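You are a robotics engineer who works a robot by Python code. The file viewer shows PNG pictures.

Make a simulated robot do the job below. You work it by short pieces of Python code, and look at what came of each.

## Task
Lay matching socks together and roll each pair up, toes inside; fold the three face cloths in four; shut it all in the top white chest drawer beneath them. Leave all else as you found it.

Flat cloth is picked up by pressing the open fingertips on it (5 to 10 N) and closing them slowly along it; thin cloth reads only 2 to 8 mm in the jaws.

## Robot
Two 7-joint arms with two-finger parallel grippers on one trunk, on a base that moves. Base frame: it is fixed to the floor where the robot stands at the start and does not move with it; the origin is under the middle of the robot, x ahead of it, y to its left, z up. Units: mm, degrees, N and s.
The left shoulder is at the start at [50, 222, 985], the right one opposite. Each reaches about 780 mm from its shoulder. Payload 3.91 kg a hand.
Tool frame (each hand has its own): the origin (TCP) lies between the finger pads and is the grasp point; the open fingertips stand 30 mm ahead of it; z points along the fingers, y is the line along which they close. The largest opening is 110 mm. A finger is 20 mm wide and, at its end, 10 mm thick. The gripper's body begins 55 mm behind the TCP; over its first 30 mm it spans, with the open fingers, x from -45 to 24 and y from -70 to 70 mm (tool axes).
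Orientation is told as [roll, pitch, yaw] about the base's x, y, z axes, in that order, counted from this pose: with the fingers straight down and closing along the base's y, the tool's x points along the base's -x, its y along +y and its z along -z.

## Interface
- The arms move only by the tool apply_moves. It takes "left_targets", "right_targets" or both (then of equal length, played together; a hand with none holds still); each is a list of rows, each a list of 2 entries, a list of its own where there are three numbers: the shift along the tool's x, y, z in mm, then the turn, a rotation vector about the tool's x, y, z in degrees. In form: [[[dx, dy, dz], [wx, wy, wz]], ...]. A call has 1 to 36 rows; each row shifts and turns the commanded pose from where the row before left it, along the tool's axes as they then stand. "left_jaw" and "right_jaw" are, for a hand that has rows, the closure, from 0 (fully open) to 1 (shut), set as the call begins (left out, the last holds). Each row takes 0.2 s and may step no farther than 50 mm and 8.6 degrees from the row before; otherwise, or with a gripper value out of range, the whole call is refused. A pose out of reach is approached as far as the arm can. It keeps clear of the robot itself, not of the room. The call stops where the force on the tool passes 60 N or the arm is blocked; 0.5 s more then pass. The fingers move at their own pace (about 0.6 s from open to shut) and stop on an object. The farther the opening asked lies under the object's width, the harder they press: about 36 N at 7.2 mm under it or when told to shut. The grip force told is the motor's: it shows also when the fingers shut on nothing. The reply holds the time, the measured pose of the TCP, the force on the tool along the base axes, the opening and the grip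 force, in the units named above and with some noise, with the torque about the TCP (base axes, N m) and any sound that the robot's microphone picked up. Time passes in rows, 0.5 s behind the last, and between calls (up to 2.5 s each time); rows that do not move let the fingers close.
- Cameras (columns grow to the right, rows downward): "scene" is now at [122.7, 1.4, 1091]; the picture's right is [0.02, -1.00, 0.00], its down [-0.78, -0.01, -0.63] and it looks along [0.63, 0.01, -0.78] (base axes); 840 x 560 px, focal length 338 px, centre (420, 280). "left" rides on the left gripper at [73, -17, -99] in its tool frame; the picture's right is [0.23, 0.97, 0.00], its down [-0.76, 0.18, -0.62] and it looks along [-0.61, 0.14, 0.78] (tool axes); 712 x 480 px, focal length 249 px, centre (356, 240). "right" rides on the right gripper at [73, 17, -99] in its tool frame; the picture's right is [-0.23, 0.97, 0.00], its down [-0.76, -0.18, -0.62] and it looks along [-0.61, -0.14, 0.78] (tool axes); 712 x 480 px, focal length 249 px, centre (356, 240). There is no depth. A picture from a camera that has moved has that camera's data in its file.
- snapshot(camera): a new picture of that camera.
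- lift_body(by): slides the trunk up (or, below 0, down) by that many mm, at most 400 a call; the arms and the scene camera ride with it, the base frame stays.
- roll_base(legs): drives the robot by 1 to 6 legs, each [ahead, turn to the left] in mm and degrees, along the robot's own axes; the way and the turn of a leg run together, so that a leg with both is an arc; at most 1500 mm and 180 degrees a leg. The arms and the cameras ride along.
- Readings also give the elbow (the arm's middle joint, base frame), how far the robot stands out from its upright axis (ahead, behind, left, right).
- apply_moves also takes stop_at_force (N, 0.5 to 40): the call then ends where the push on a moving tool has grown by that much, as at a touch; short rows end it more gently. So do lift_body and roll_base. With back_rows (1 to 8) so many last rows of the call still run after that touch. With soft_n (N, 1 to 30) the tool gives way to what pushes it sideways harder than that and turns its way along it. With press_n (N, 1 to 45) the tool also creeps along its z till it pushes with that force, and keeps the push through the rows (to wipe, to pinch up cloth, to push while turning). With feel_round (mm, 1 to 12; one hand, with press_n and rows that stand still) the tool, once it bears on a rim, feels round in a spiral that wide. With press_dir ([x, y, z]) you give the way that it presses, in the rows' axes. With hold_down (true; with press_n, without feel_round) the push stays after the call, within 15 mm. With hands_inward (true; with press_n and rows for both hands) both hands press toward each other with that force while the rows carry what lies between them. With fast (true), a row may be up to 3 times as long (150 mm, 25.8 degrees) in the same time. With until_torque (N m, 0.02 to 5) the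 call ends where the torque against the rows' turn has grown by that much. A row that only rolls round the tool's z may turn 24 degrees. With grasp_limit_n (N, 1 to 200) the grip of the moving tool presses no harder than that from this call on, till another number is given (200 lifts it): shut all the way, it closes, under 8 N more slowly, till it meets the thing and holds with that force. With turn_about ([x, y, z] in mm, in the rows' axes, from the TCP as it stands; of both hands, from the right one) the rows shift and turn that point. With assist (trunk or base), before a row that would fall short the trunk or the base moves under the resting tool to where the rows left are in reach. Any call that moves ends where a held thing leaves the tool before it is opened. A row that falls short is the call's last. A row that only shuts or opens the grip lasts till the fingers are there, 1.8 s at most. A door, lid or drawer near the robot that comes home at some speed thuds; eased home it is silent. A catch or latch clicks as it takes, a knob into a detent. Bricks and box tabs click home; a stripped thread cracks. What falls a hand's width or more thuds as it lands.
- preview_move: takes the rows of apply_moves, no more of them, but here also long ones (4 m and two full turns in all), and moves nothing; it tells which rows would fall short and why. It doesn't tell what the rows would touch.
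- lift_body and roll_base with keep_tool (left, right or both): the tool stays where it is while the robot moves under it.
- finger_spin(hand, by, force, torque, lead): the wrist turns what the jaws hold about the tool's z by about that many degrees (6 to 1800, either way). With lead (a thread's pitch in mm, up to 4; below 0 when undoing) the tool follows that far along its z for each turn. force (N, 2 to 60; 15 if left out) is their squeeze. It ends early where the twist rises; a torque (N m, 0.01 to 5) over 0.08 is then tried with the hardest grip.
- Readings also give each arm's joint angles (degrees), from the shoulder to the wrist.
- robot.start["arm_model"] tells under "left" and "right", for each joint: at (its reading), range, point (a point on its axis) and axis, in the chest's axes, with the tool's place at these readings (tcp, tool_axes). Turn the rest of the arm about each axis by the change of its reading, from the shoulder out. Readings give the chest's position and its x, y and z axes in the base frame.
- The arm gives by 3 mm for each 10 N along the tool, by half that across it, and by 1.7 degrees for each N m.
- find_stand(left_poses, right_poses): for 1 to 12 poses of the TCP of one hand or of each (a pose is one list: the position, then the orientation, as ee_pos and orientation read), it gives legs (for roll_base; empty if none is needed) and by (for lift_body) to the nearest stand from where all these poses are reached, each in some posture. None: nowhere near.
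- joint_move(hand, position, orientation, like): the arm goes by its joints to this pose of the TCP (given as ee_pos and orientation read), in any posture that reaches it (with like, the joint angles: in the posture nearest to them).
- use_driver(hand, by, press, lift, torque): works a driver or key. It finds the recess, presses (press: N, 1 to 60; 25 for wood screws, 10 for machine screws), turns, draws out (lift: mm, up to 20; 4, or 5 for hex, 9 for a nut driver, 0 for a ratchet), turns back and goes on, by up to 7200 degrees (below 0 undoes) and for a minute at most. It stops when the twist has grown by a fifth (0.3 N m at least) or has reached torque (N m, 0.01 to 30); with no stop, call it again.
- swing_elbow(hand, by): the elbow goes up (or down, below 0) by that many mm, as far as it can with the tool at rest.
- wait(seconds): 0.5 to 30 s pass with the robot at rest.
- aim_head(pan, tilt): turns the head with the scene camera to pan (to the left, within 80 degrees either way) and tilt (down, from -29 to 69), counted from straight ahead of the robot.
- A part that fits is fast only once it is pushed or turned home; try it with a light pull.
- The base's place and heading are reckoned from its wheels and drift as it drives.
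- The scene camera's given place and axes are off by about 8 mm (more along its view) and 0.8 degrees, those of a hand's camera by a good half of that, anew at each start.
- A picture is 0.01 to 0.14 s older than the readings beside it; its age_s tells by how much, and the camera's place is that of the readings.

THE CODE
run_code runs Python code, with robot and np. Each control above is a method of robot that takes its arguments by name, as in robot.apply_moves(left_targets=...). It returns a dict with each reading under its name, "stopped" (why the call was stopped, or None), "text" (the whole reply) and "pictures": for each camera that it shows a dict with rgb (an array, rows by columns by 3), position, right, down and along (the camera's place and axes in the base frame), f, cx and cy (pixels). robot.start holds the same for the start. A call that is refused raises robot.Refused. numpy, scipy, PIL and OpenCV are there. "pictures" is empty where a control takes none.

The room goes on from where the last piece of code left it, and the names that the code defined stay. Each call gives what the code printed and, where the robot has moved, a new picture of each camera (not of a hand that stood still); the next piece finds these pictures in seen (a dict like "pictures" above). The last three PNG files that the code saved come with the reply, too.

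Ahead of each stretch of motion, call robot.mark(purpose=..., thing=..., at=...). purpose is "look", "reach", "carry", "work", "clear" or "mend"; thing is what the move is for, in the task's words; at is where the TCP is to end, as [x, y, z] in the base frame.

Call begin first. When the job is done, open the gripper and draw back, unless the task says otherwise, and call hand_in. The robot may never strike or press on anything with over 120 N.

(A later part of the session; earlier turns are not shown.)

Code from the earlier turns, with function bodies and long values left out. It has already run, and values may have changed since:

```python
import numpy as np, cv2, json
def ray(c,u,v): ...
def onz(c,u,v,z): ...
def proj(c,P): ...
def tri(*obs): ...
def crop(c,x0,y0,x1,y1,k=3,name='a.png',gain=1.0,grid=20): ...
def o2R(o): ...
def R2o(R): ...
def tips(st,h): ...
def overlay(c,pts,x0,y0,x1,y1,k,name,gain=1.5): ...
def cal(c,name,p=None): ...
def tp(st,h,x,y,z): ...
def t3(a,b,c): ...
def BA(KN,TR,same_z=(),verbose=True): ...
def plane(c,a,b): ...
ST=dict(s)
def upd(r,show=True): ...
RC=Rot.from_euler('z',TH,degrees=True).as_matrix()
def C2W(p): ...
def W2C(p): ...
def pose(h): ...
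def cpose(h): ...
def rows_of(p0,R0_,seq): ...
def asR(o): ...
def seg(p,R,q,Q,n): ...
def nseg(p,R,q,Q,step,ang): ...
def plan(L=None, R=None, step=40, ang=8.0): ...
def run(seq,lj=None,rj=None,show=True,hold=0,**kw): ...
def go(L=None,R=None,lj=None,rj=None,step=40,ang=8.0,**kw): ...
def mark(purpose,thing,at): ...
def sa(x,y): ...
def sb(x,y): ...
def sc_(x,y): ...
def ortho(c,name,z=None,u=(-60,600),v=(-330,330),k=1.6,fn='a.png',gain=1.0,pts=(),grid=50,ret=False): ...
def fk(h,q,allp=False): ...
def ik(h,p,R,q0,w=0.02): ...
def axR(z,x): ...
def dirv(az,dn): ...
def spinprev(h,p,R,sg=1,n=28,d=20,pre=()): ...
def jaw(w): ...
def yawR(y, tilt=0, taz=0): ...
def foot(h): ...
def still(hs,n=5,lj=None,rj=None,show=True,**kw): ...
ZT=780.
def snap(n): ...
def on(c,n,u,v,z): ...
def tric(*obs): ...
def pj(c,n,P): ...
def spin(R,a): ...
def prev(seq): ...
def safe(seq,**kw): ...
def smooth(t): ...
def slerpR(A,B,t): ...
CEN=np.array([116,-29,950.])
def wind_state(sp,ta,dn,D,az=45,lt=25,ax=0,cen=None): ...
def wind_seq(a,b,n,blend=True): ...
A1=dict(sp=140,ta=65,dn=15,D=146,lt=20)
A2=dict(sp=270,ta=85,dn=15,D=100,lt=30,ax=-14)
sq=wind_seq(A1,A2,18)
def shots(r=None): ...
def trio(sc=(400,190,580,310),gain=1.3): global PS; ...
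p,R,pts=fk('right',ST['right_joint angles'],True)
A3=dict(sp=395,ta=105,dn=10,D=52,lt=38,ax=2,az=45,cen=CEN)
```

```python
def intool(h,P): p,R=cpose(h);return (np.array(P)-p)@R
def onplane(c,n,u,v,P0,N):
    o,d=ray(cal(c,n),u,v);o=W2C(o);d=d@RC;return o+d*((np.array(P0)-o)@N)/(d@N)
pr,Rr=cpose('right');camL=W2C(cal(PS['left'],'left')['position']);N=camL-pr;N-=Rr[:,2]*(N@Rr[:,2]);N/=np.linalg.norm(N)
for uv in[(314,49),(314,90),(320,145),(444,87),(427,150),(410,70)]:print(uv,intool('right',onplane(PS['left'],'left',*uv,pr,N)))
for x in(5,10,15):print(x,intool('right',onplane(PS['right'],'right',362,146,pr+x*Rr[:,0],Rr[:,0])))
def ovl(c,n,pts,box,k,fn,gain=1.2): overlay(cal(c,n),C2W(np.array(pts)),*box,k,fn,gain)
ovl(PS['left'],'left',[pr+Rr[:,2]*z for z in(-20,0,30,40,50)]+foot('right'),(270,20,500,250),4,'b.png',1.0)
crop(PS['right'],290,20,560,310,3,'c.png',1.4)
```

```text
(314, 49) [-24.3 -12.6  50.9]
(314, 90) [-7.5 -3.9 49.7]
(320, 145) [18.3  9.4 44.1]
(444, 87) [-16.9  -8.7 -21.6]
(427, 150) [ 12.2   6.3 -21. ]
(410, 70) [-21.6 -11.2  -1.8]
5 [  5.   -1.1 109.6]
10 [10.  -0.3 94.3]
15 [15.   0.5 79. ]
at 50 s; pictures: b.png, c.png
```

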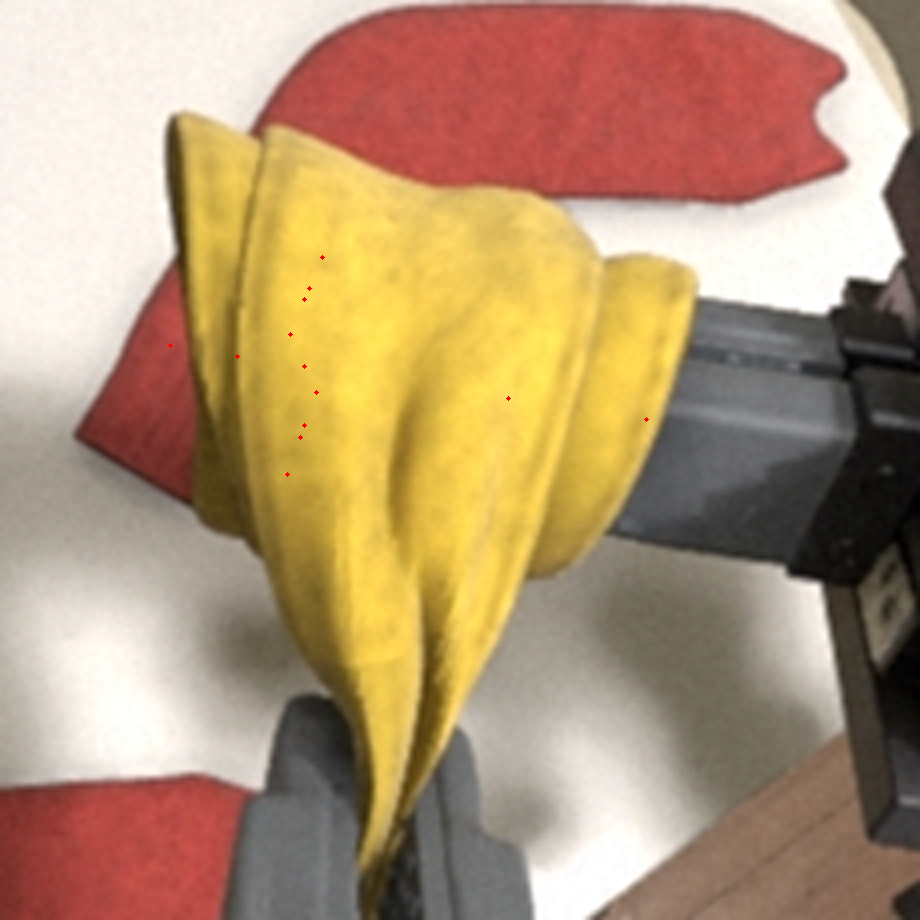

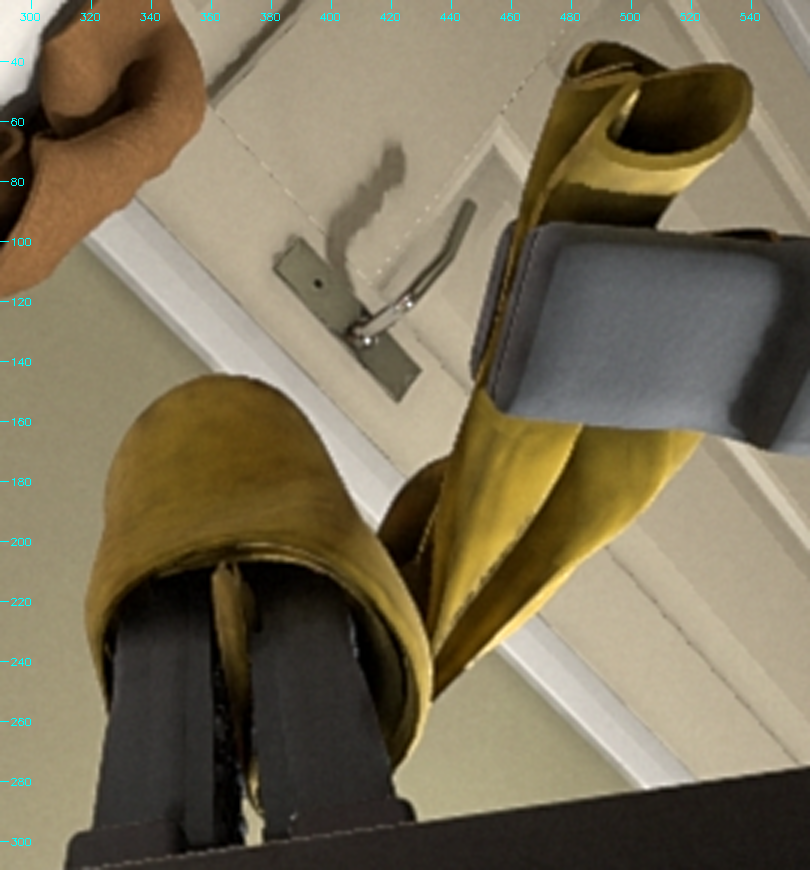

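```python
A4=dict(A3,ta=140,D=34,ax=6)
r=safe(wind_seq(A3,A4,4),show=False)
pr,Rr=cpose('right');zW=Rr[:,2];nW=np.array([0,0,1.])-zW*zW[2];nW/=np.linalg.norm(nW);eW=np.cross(nW,zW)
def takeR(tau):
    t=np.radians(tau);return axR(-(np.cos(t)*nW+np.sin(t)*eW),zW)
RT=takeR(30);pT=pr+43*zW-5*RT[:,2]
pl,Rl=cpose('left')
sq=plan(L=[(pl-2*Rl[:,2],Rl,1),(pl-55*Rl[:,2]+10*eW,Rl,30),(pT-75*RT[:,2],RT)])
print(prev(sq))
mark('reach','free end of the yellow roll',pT)
r=safe(sq,lj=jaw(68))
trio()
```

```text
True
t 56.0 stopped None
  left c [ 121.4   31.5 1009.7] o [  29.1  -10.4 -134.8] F [0.2, -0.9, -1.1] open 67.7 gf 0.0 q [75, 19, -71, 96, -109, 74, 122]
  right c [111.  -35.2 954.1] o [ 72.9 -53.8 -30.9] F [-1.3, 2.0, 0.8] open 3.6 gf 35.3 q [0, -4, 8, 117, -121, 64, 161]
   left joints allow a turn about the tool's z of: [290.0, -90.0]
at 56 s; pictures: scene, right, left, a.png
```

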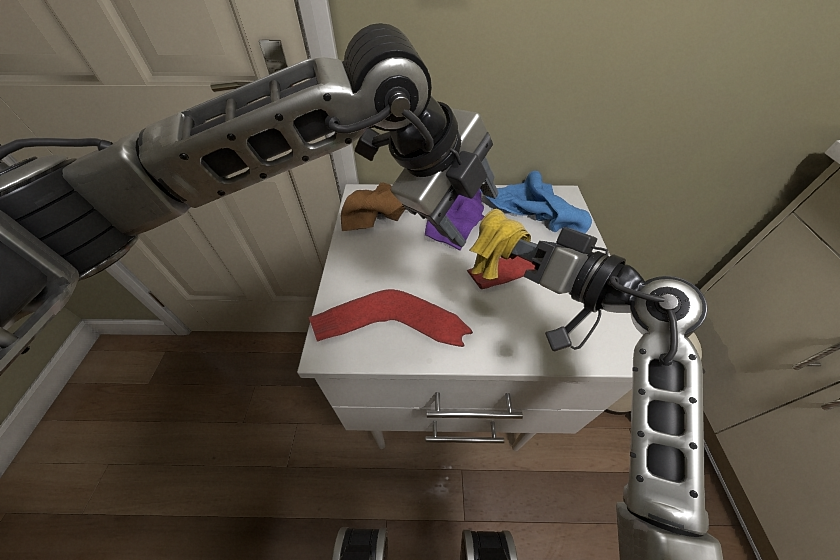

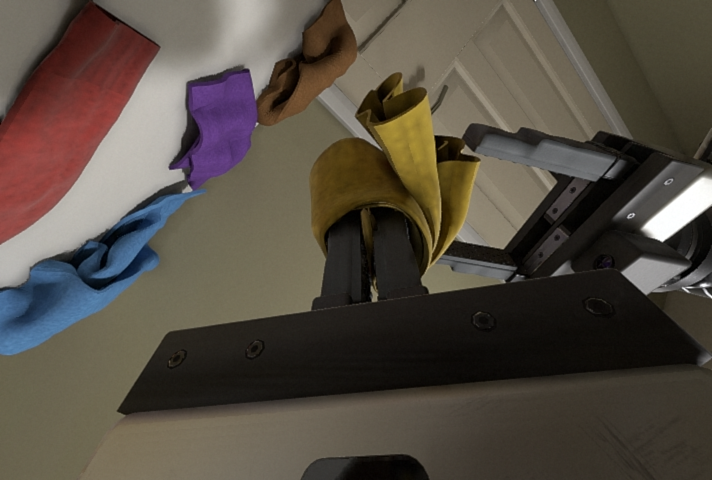

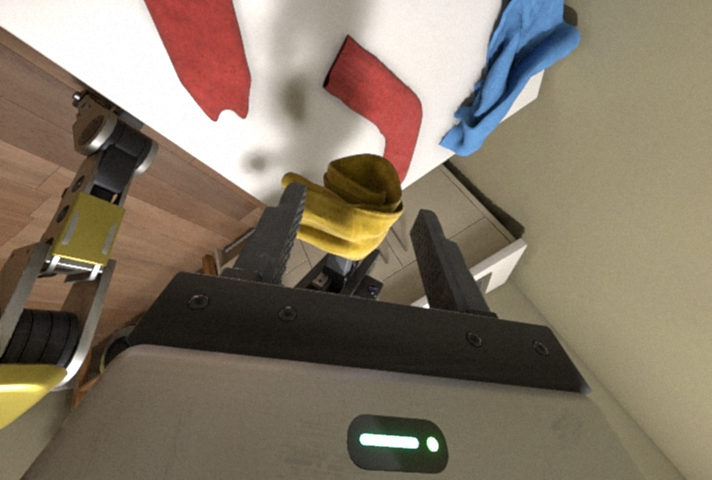

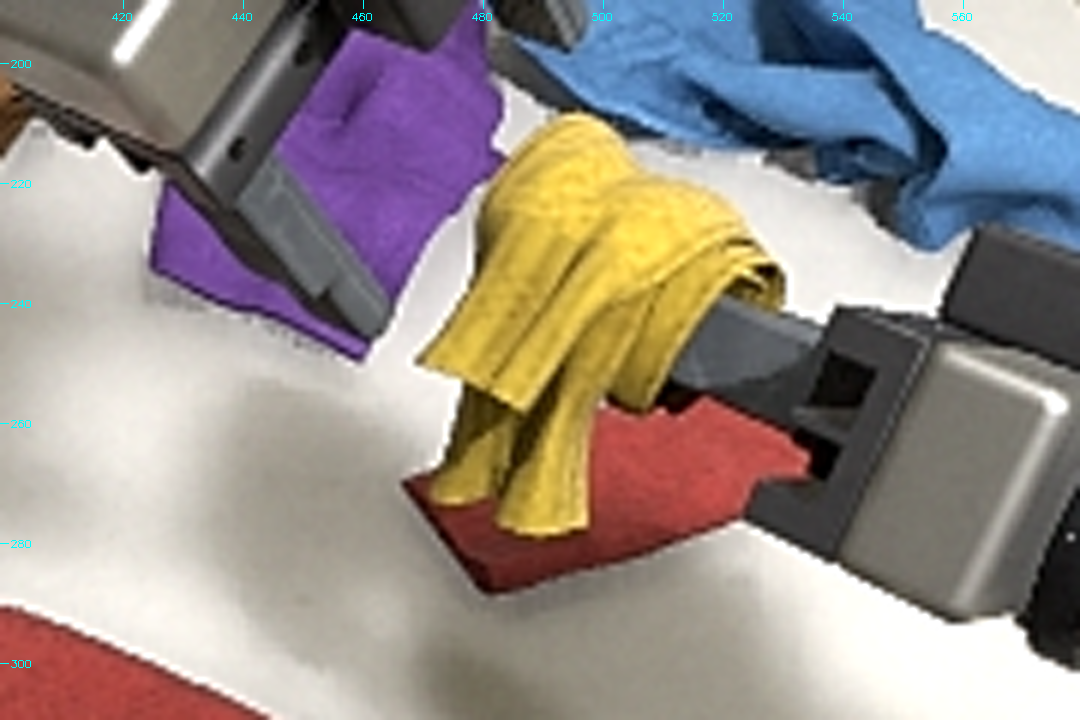

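```python
pr,Rr=cpose('right');zW=Rr[:,2]
ring=[pr+43*zW+25*(np.cos(a)*nW+np.sin(a)*eW) for a in np.radians(np.arange(0,360,20))]
ovl(PS['left'],'left',ring+[pr+43*zW]+foot('right'),(260,130,450,300),6,'b.png',1.4)
ovl(PS['scene'],'scene',ring+[pr+43*zW]+foot('right'),(440,190,560,290),8,'a.png',1.3)
```

```text
at 56 s; pictures: b.png, a.png
```

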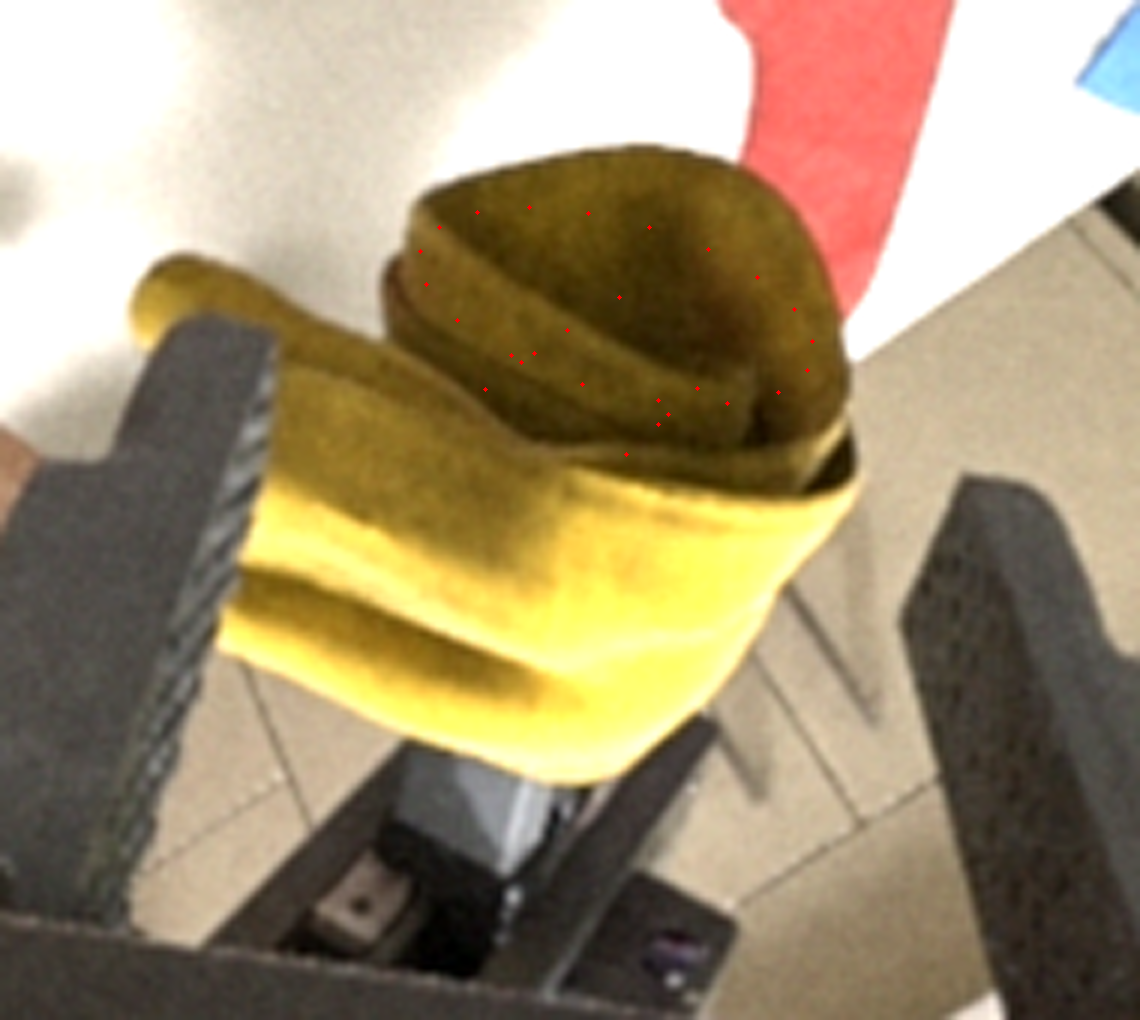

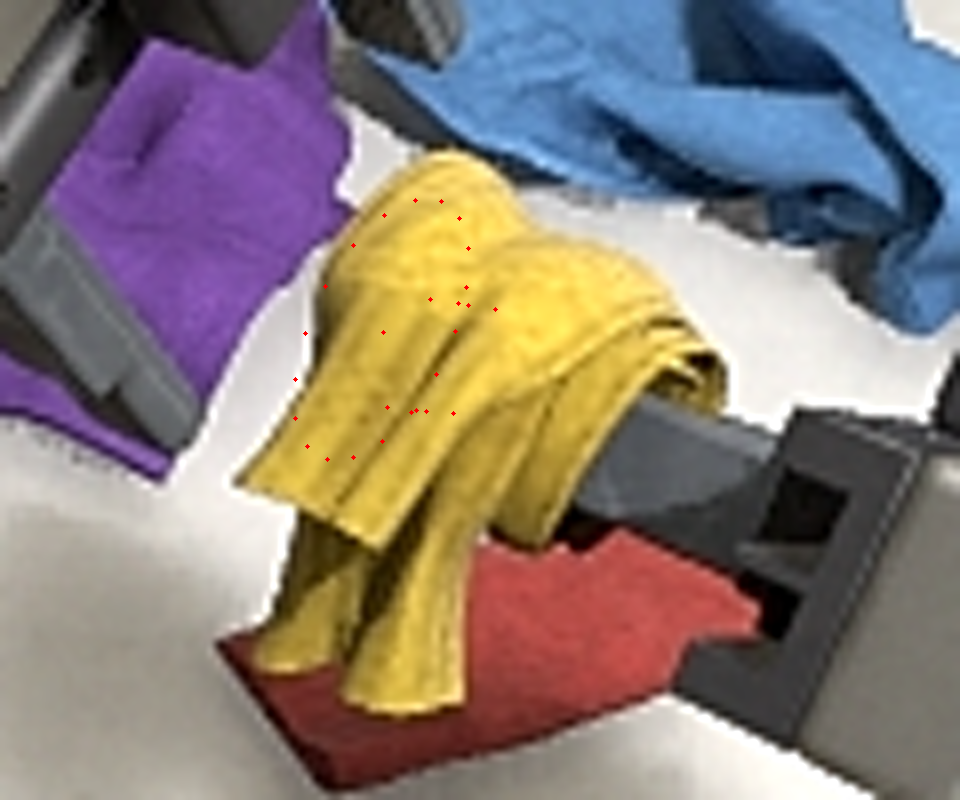

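```python
pT=pr+42*zW-3*RT[:,2]-2*RT[:,1]*np.sign(RT[:,1]@eW)*0
r=safe(plan(L=[(pT,RT,20)]),lj=jaw(78),show=False)
r=still(['left'],1,lj=1,grasp_limit_n=18)
trio()
```

```text
t 63.5 stopped None
  left c [143.2  -3.9 950.8] o [  30.8  -10.  -134.8] F [8.8, 0.0, 0.2] open 10.6 gf 11.4 q [70, 12, -75, 86, -116, 66, 118]
  right c [107.9 -34.6 953.3] o [ 72.4 -53.8 -30.1] F [-6.1, -0.1, 0.4] open 3.8 gf 35.9 q [-1, -4, 8, 118, -121, 65, 161]
   left_mean force: [3.39, -0.64, -0.7] | right_mean force: [-3.72, 0.62, 1.3] | left joints allow a turn about the tool's z of: [290.0, -90.0]
at 64 s; pictures: scene, right, left, a.png
```

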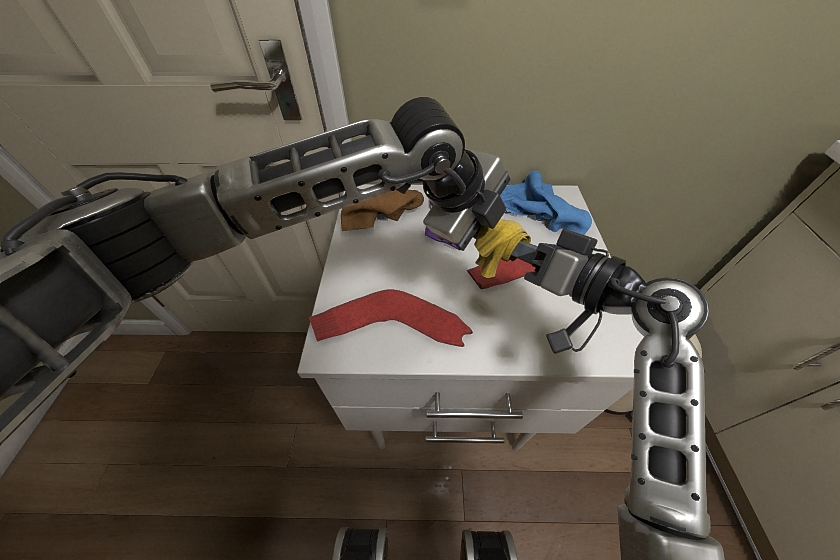

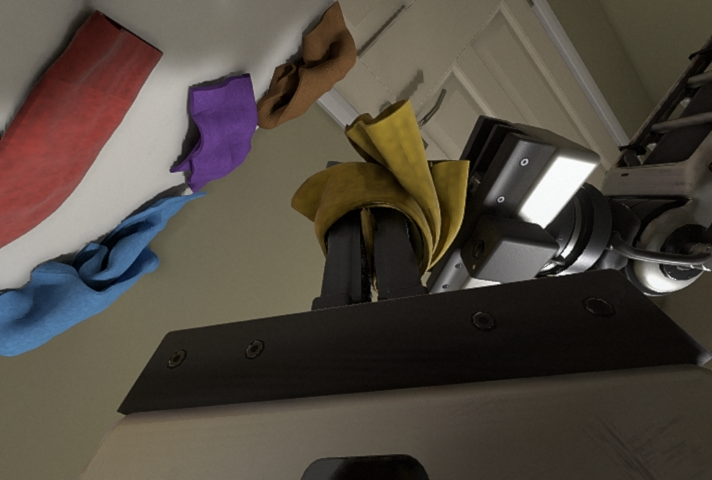

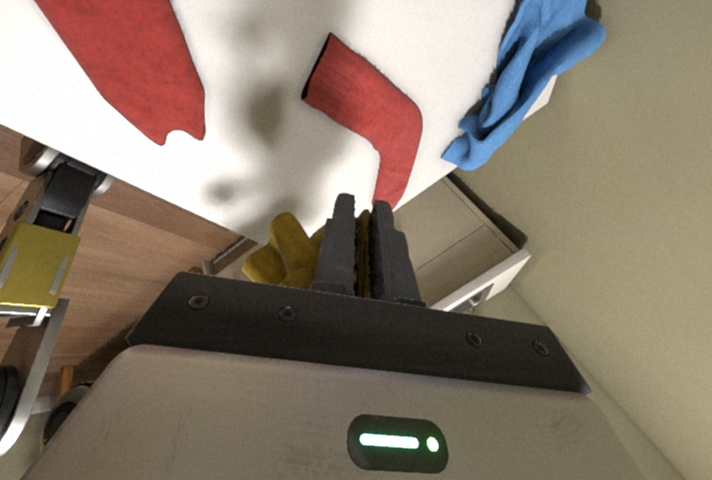

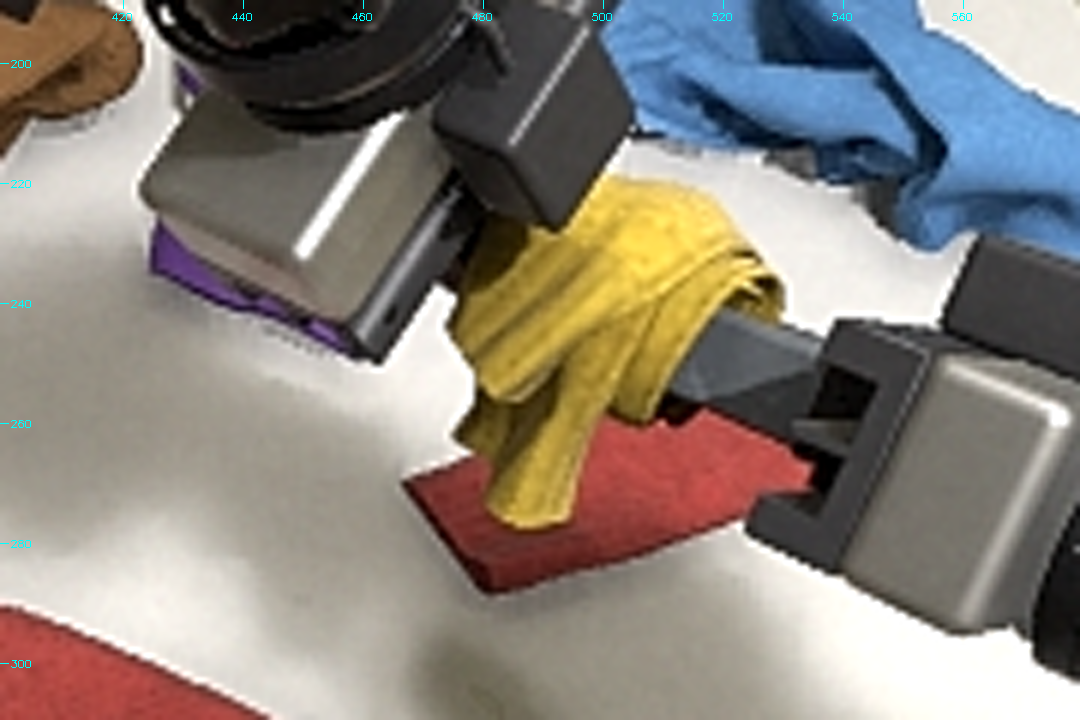

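```python
mark('clear','right fingers out of the yellow roll',pr-75*zW)
pr,Rr=cpose('right');zW=Rr[:,2]
r=safe(plan(R=[(pr-3*zW,Rr,1.5),(pr-25*zW,Rr,5)]),rj=jaw(10),hold=2)
trio()
```

```text
t 65.4 stopped None
  left c [139.2  -5.  950.1] o [  30.2   -9.9 -134.8] F [2.4, -3.5, 0.0] open 6.0 gf 16.2 q [70, 12, -76, 87, -116, 67, 119]
  right c [ 93.4 -51.8 958.4] o [ 72.7 -53.5 -30.9] F [0.2, 3.3, 1.1] open 9.6 gf 0.0 q [-3, -2, 10, 121, -119, 66, 162]
   left_mean force: [2.55, -3.61, -0.19] | right_mean force: [-0.19, 3.09, 1.18] | right joints allow a turn about the tool's z of: [0.0, -360.0]
at 65 s; pictures: scene, right, left, a.png
```

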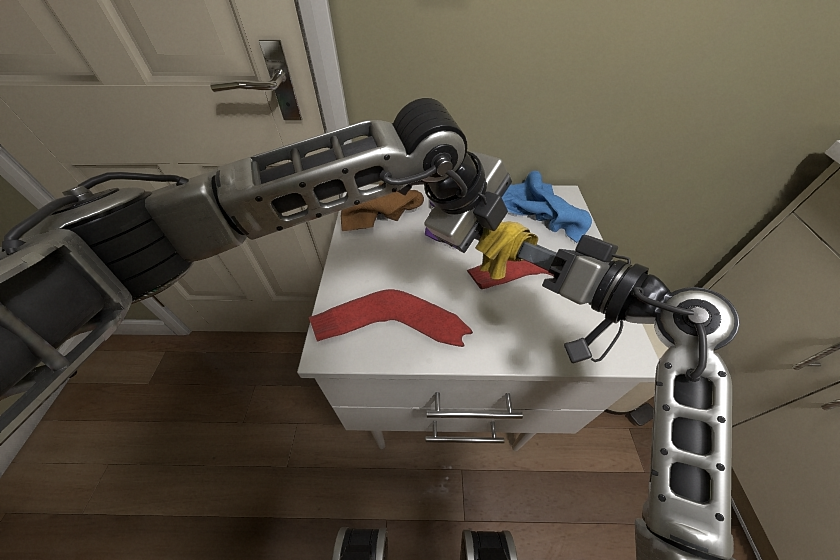

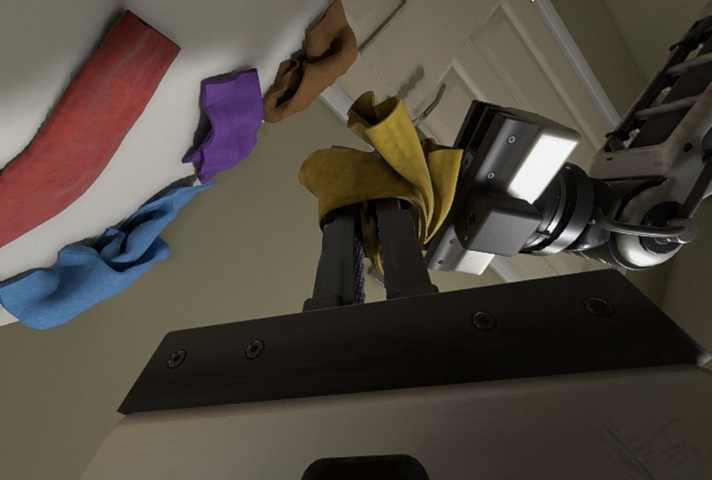

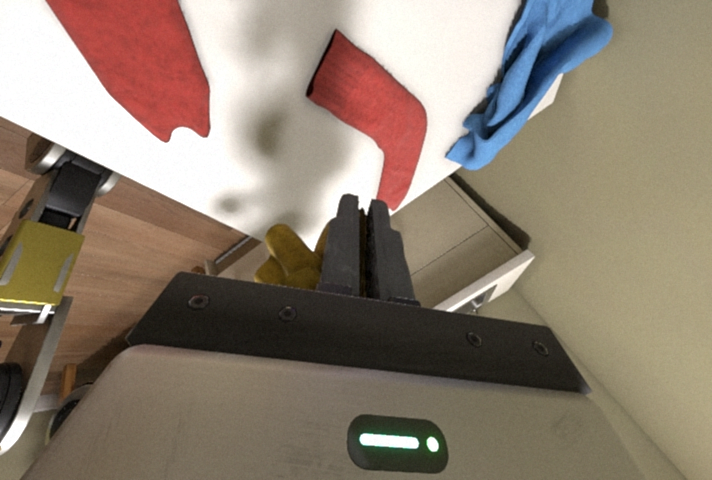

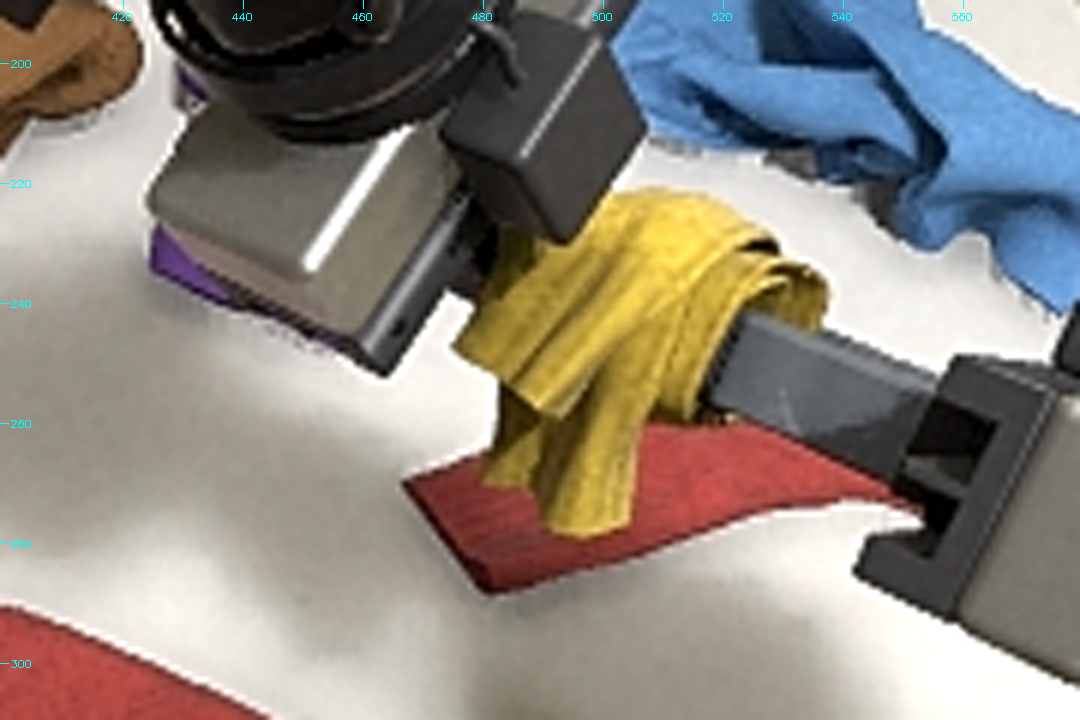

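```python
pr,Rr=cpose('right')
r=safe(plan(R=[(pr-20*zW,Rr,5)]),hold=2)
trio((420,190,600,310))
crop(PS['right'],270,70,490,310,4,'b.png',1.6)
```

```text
t 67.3 stopped None
  left c [139.4  -4.4 950. ] o [  30.2   -9.9 -134.8] F [2.4, -2.2, -0.6] open 6.0 gf 15.9 q [70, 12, -76, 87, -116, 67, 119]
  right c [ 79.4 -66.1 960.9] o [ 72.7 -53.5 -31. ] F [-2.1, 1.2, 2.3] open 9.6 gf 0.0 q [-5, -1, 12, 124, -116, 68, 162]
   left_mean force: [2.44, -2.23, -0.57] | right_mean force: [-1.77, 1.16, 1.89] | right joints allow a turn about the tool's z of: [10.0, -360.0]
at 67 s; pictures: scene, right, a.png, b.png
```

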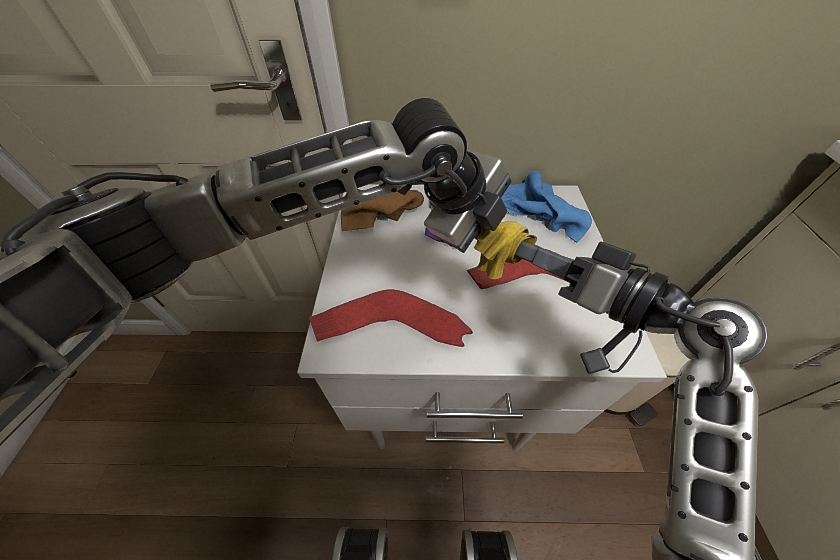

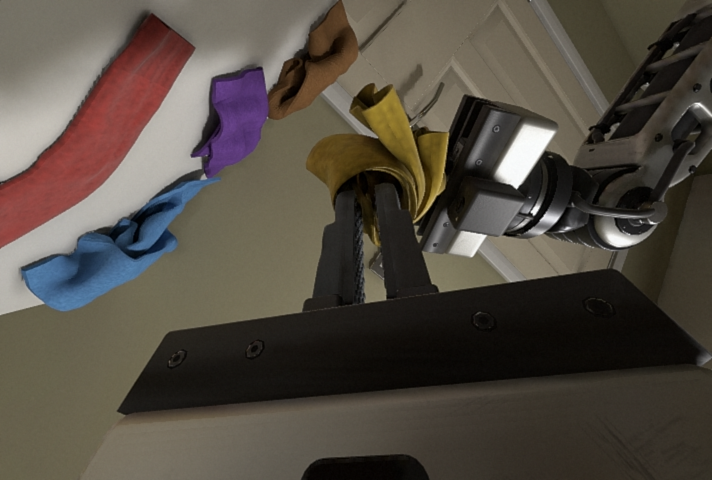

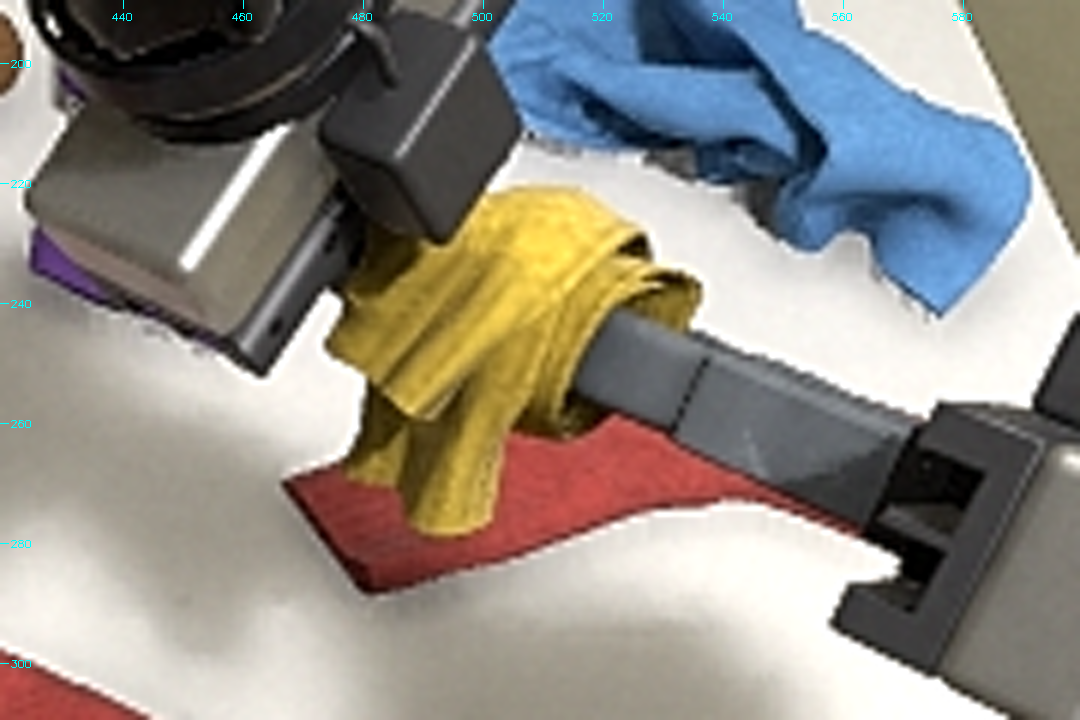

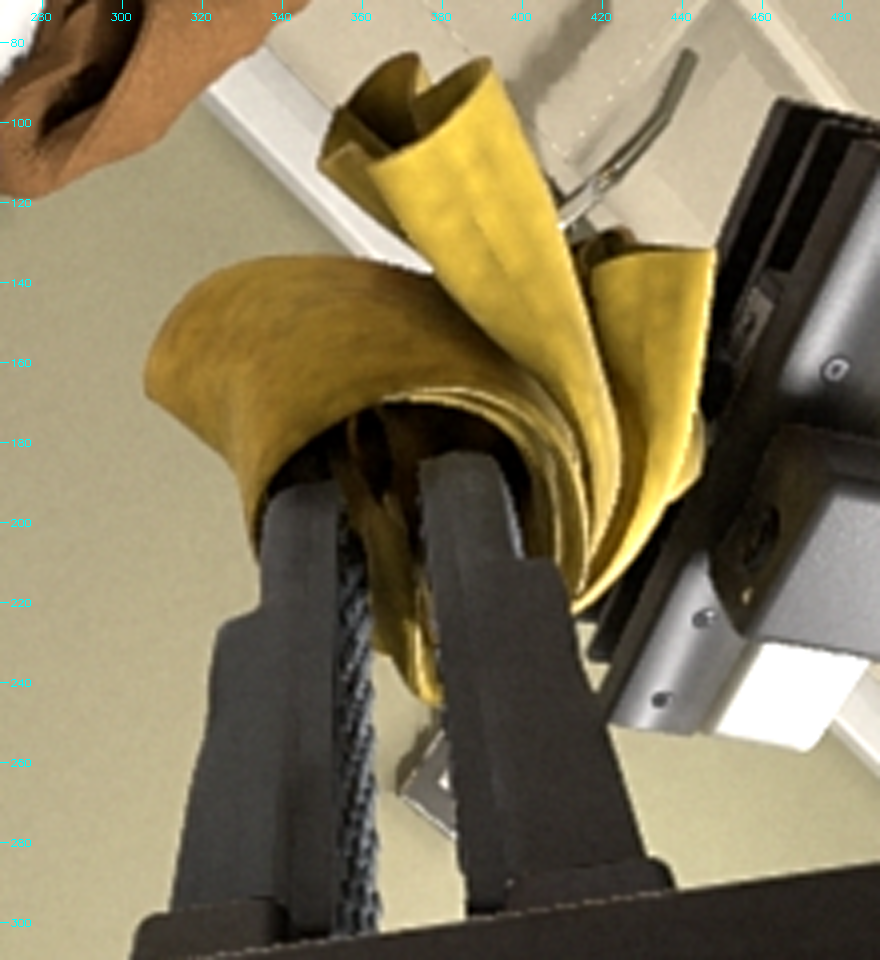

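```python
def jpath(h,q1,n,q0=None):
    q0=np.array(ST[h+'_joint angles'] if q0 is None else q0,float);p0,R0_=cpose(h);a,B=fk(h,q0)
    out=[]
    for t in np.arange(1,n+1)/n:
        p,R=fk(h,q0+(q1-q0)*t);out.append((p+(p0-a)*(1-t),slerpR(R0_@B.T,np.eye(3),t)@R))
    return out
def maxstep(h,seq):
    rows=rows_of(*cpose(h),seq);return max(np.linalg.norm(r[0]) for r in rows),max(np.linalg.norm(r[1]) for r in rows)
pr,Rr=cpose('right')
r=safe(plan(R=[(pr-22*zW,Rr,8),(pr-50*zW,Rr,25)]))
q1,e,f=ik('right',np.array([184,-237,870.]),o2R([0,0,-28]),[70,45,-88,75,-100,76,-118]);print(q1,e,f)
jp=jpath('right',q1,44);print(maxstep('right',jp));print(np.array([p for p,R in jp])[::4])
camz=[(p+R@np.array([98,17,-99]))[2] for p,R in jp];print(min(camz))
trio((420,190,600,310))
```

```text
t 68.8 stopped None
  left c [139.6  -4.3 949.9] o [  30.2   -9.9 -134.8] F [2.5, -2.1, -0.6] open 6.0 gf 16.8 q [70, 12, -76, 87, -116, 67, 119]
  right c [  45.  -101.7  969.7] o [ 72.7 -53.5 -31. ] F [-1.5, 3.8, 0.4] open 9.6 gf 0.0 q [-10, 2, 20, 129, -108, 71, 162]
   right joints allow a turn about the tool's z of: [10.0, -340.0]
[  74.7   43.8  -86.1   67.7  -97.7   79.6 -128. ] 0.0021423838117307407 0.0011236233611441526
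(np.float64(21.547387958307944), np.float64(7.907898636073596))
[[  51.1  -89.1  972.4]
 [  69.   -40.7  980. ]
 [  78.8    1.9  980.7]
 [  83.7   34.7  972.6]
 [  87.6   54.2  956. ]
 [  93.7   57.9  932.9]
 [ 104.3   44.1  907. ]
 [ 119.9   12.5  882.8]
 [ 139.3  -36.2  864.7]
 [ 159.3  -99.7  856.2]
 [ 176.1 -175.1  859.6]]
901.2671214620515
at 69 s; pictures: scene, right, a.png
```

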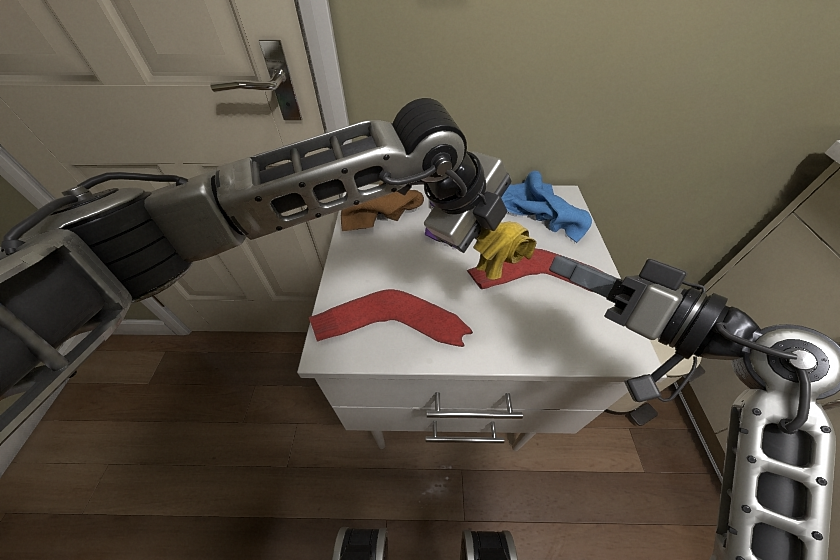

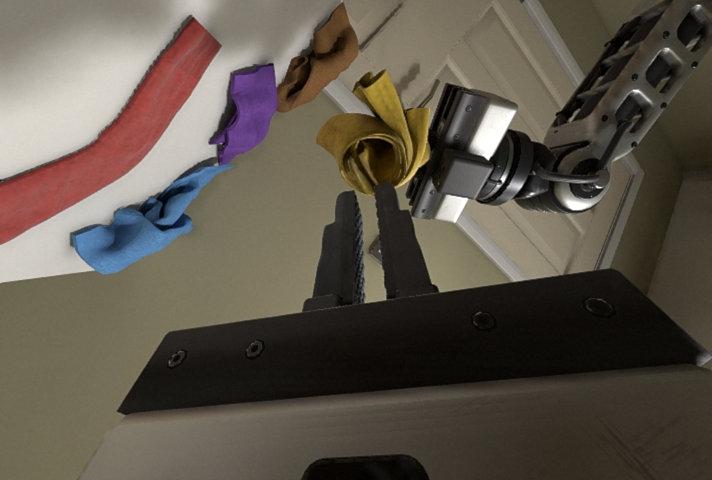

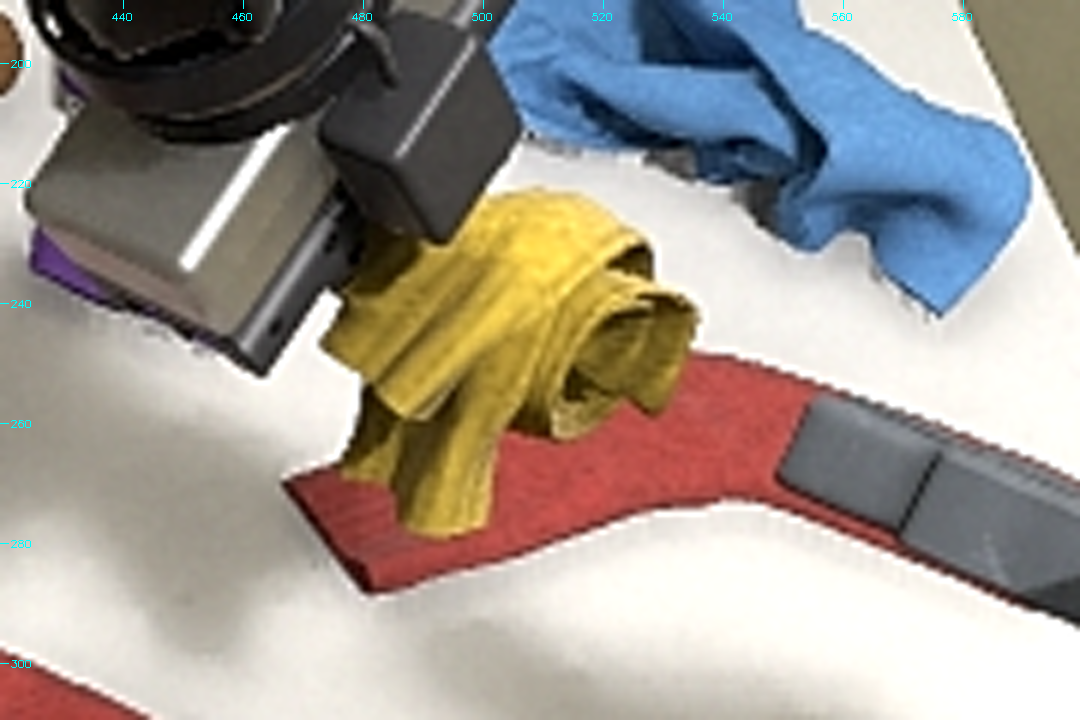

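```python
def rollpose(c,az,tau,dn=0):
    x=dirv(az,dn);n=np.array([0,0,1.])-x*x[2];n/=np.linalg.norm(n);e=np.cross(n,x);t=np.radians(tau)
    R=axR(-(np.cos(t)*n+np.sin(t)*e),x);return (np.array(c,float)+34*x-3*R[:,2],R)
def lin_pos(jp,p0,p1,lift=0):
    n=len(jp);return [(p0+(p1-p0)*t+np.array([0,0,lift*np.sin(np.pi*t)]),R) for t,(p,R) in zip(np.arange(1,n+1)/n,jp)]
def chain(h,wps):
    cur=cpose(h);out=[]
    for p,R,n in wps: out+=seg(*cur,np.array(p,float),R,n);cur=(np.array(p,float),R)
    return out
def lowest(p,R,w=6):
    pts=[(x,y,z) for x in(-45,24) for y in(-70,70) for z in(-55,-85)]+[(x,y,30) for x in(-10,10) for y in(-w/2-10,w/2+10)]+[(98,y,z) for y in(-40,40) for z in(-125,-75)]
    return min((p+R@np.array(q))[2] for q in pts)
Ls=chain('left',[(*rollpose((262,183,880),45,42),12),(*rollpose((258,187,845),45,42),5),(*rollpose((232,213,815),45,40),7),(*rollpose((208,237,811),45,36),6),(*rollpose((217,228,813),45,10),6)])
print(len(Ls),[round(lowest(*x)-ZT,1) for x in Ls[-14:]])
jp=lin_pos(jpath('right',q1,44),cpose('right')[0],np.array([184,-237,870.]),20)
sq={'left':Ls,'right':jp[:36]}
print(maxstep('left',Ls),maxstep('right',jp),prev(sq))
```

```text
36 [np.float64(10.3), np.float64(6.0), np.float64(5.2), np.float64(4.5), np.float64(3.7), np.float64(3.0), np.float64(2.2), np.float64(1.5), np.float64(1.5), np.float64(1.6), np.float64(2.0), np.float64(2.5), np.float64(3.2), np.float64(4.2)]
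(np.float64(22.188473087680247), np.float64(4.333333333333343)) (np.float64(5.750275941229603), np.float64(7.907898636073596)) True
at 69 s; pictures: scene
```

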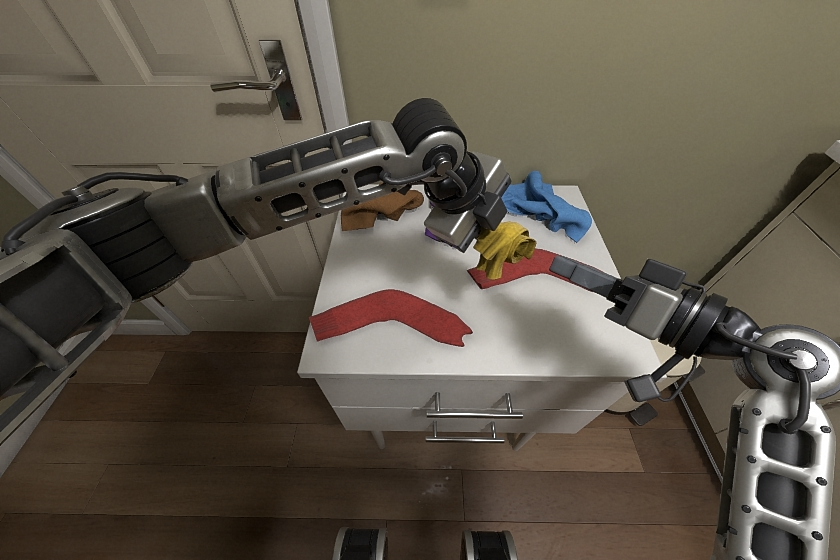

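```python
Ls=chain('left',[(*rollpose((262,183,880),45,42,-5),12),(*rollpose((258,187,845),45,42,-12),5),(*rollpose((232,213,812),45,40,-12),7),(*rollpose((208,237,807),45,36,-12),6),(*rollpose((215,230,808),45,14,-12),6)])
print([round(float(lowest(*x)-ZT),1) for x in Ls[-14:]])
mark('carry','yellow roll to the left of the top',Ls[-1][0])
r=safe({'left':Ls,'right':jp[:36]},rj=jaw(36))
trio((300,190,480,310))
```

```text
[13.3, 8.6, 7.7, 6.8, 5.8, 4.9, 4.0, 3.1, 3.0, 3.0, 3.1, 3.4, 3.8, 4.3]
t 76.4 stopped None
  left c [237.  253.4 817.8] o [  14.2   11.8 -135. ] F [0.0, -0.3, 2.5] open 6.0 gf 15.9 q [64, 28, -80, 67, -121, 64, 86]
  right c [ 158.6 -212.5  898.8] o [  6.4  17.1 -67.8] F [0.0, 0.3, -0.4] open 35.5 gf 0.1 q [47, 39, -32, 75, -112, 99, -94]
   left joints allow a turn about the tool's z of: [260.0, -90.0] | right joints allow a turn about the tool's z of: [270.0, -80.0]
at 76 s; pictures: scene, right, left, a.png
```

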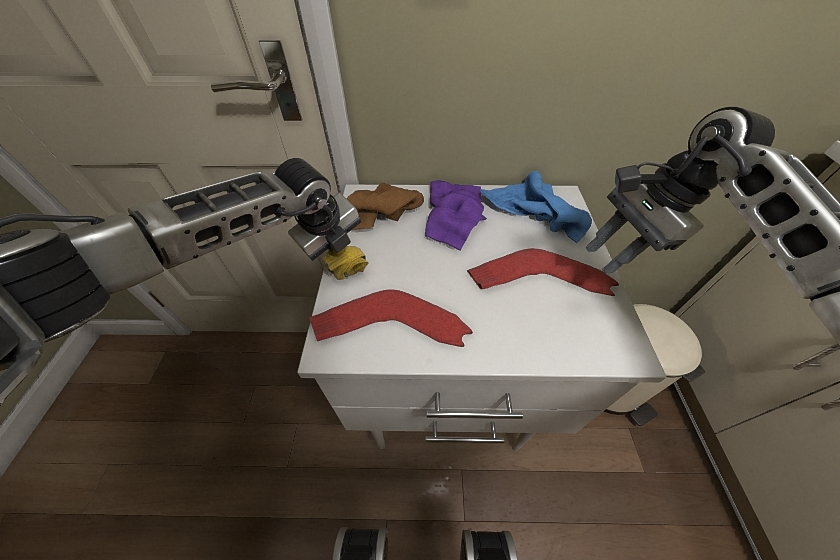

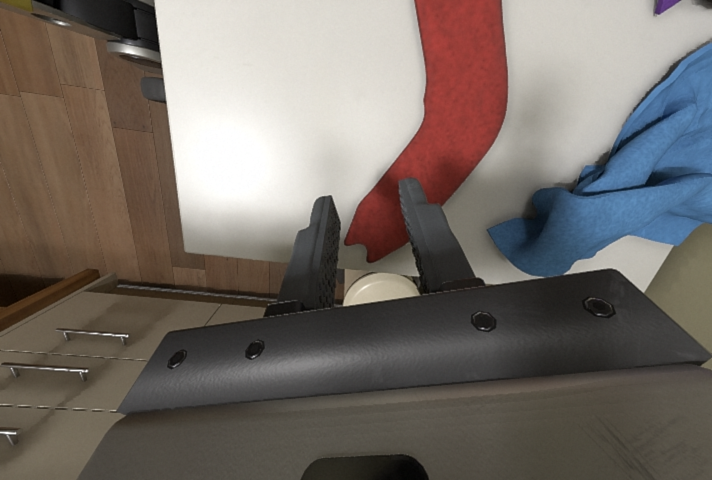

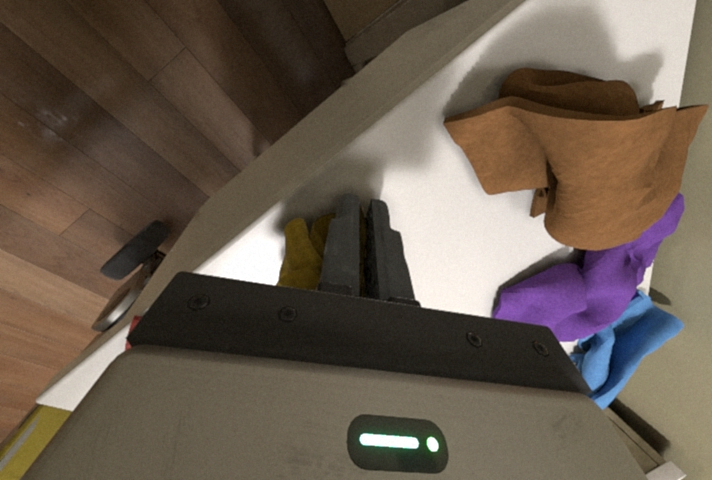

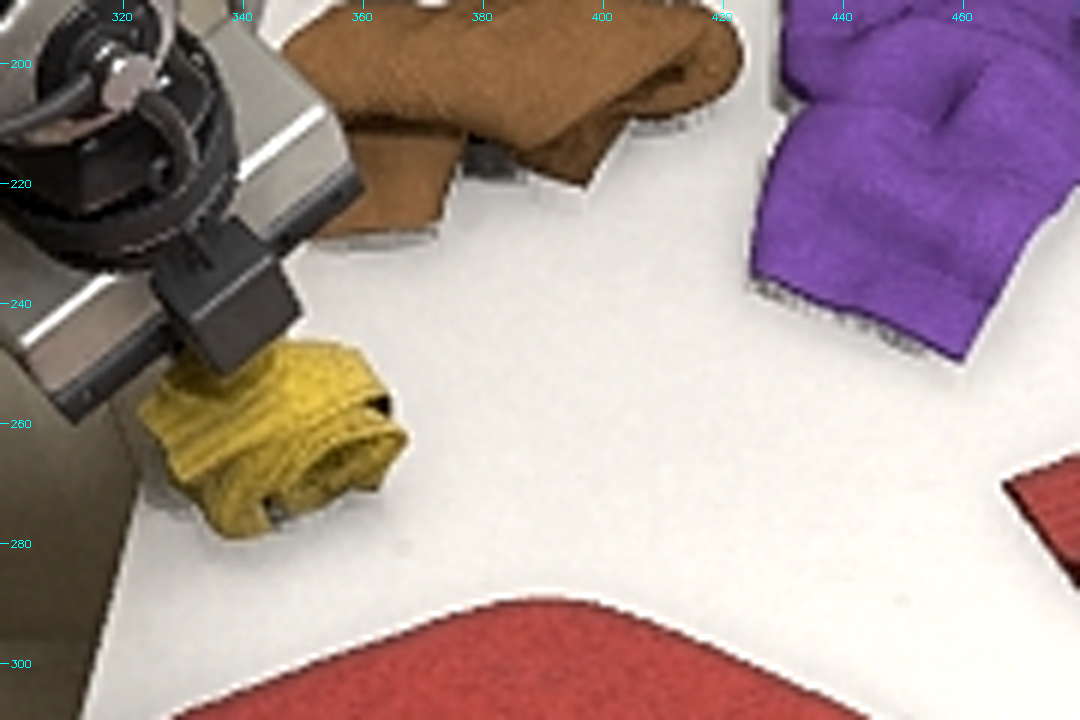

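```python
pl,Rl=cpose('left')
mark('clear','yellow roll',pl+[10,10,70])
xh=np.array([.707,.707,0])
r=safe({'left':chain('left',[(pl+[0,0,2],Rl,2),(pl+12*xh+[0,0,8],Rl,2),(pl+14*xh+[0,0,75],Rl,4)]),'right':jp[36:]},lj=jaw(34),show=False)
def tipose(uv,R,h=0,w=40):
    # TCP pose that puts the fingertips' middle over uv with their lowest corner h above the top
    low=min((R@np.array([x,y,30]))[2] for x in(-10,10) for y in(-w/2-8,w/2+8))
    p=np.array([uv[0],uv[1],0.])-30*R[:,2];p[2]=ZT+h-low;return p,R
RLc=yawR(113,22,-67);RRt=o2R([0,0,-28])
mark('reach','far red sock',tipose((195,-34),RLc)[0])
r=safe(plan(L=[tipose((195,-34),RLc,45)],R=[tipose((182,-238),RRt,45)]),lj=jaw(74),rj=jaw(36))
PS=shots()
def footp(h,uv=None):
    return foot(h)
ortho(PS['left'],'left',u=(100,300),v=(-130,70),k=3,fn='a.png',pts=foot('left'),z=ZT+4)
ortho(PS['right'],'right',u=(100,300),v=(-330,-130),k=3,fn='b.png',pts=foot('right'),z=ZT+4)
crop(PS['scene'],300,220,400,300,9,'c.png',1.2)
```

```text
t 81.8 stopped None
  left c [190.9 -23.3 855.3] o [  0.2  21.8 113.1] F [0.2, 0.3, -0.7] open 73.9 gf 0.1 q [71, -4, -86, 48, -102, 60, -15]
  right c [ 182.  -238.5  854.8] o [  0.1   0.1 -27.9] F [2.4, -0.4, 0.1] open 35.5 gf 0.0 q [54, 37, -48, 67, -123, 94, -134]
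   left joints allow a turn about the tool's z of: [150.0, -190.0] | right joints allow a turn about the tool's z of: [320.0, -40.0]
at 82 s; pictures: scene, right, left, a.png, b.png, c.png
```

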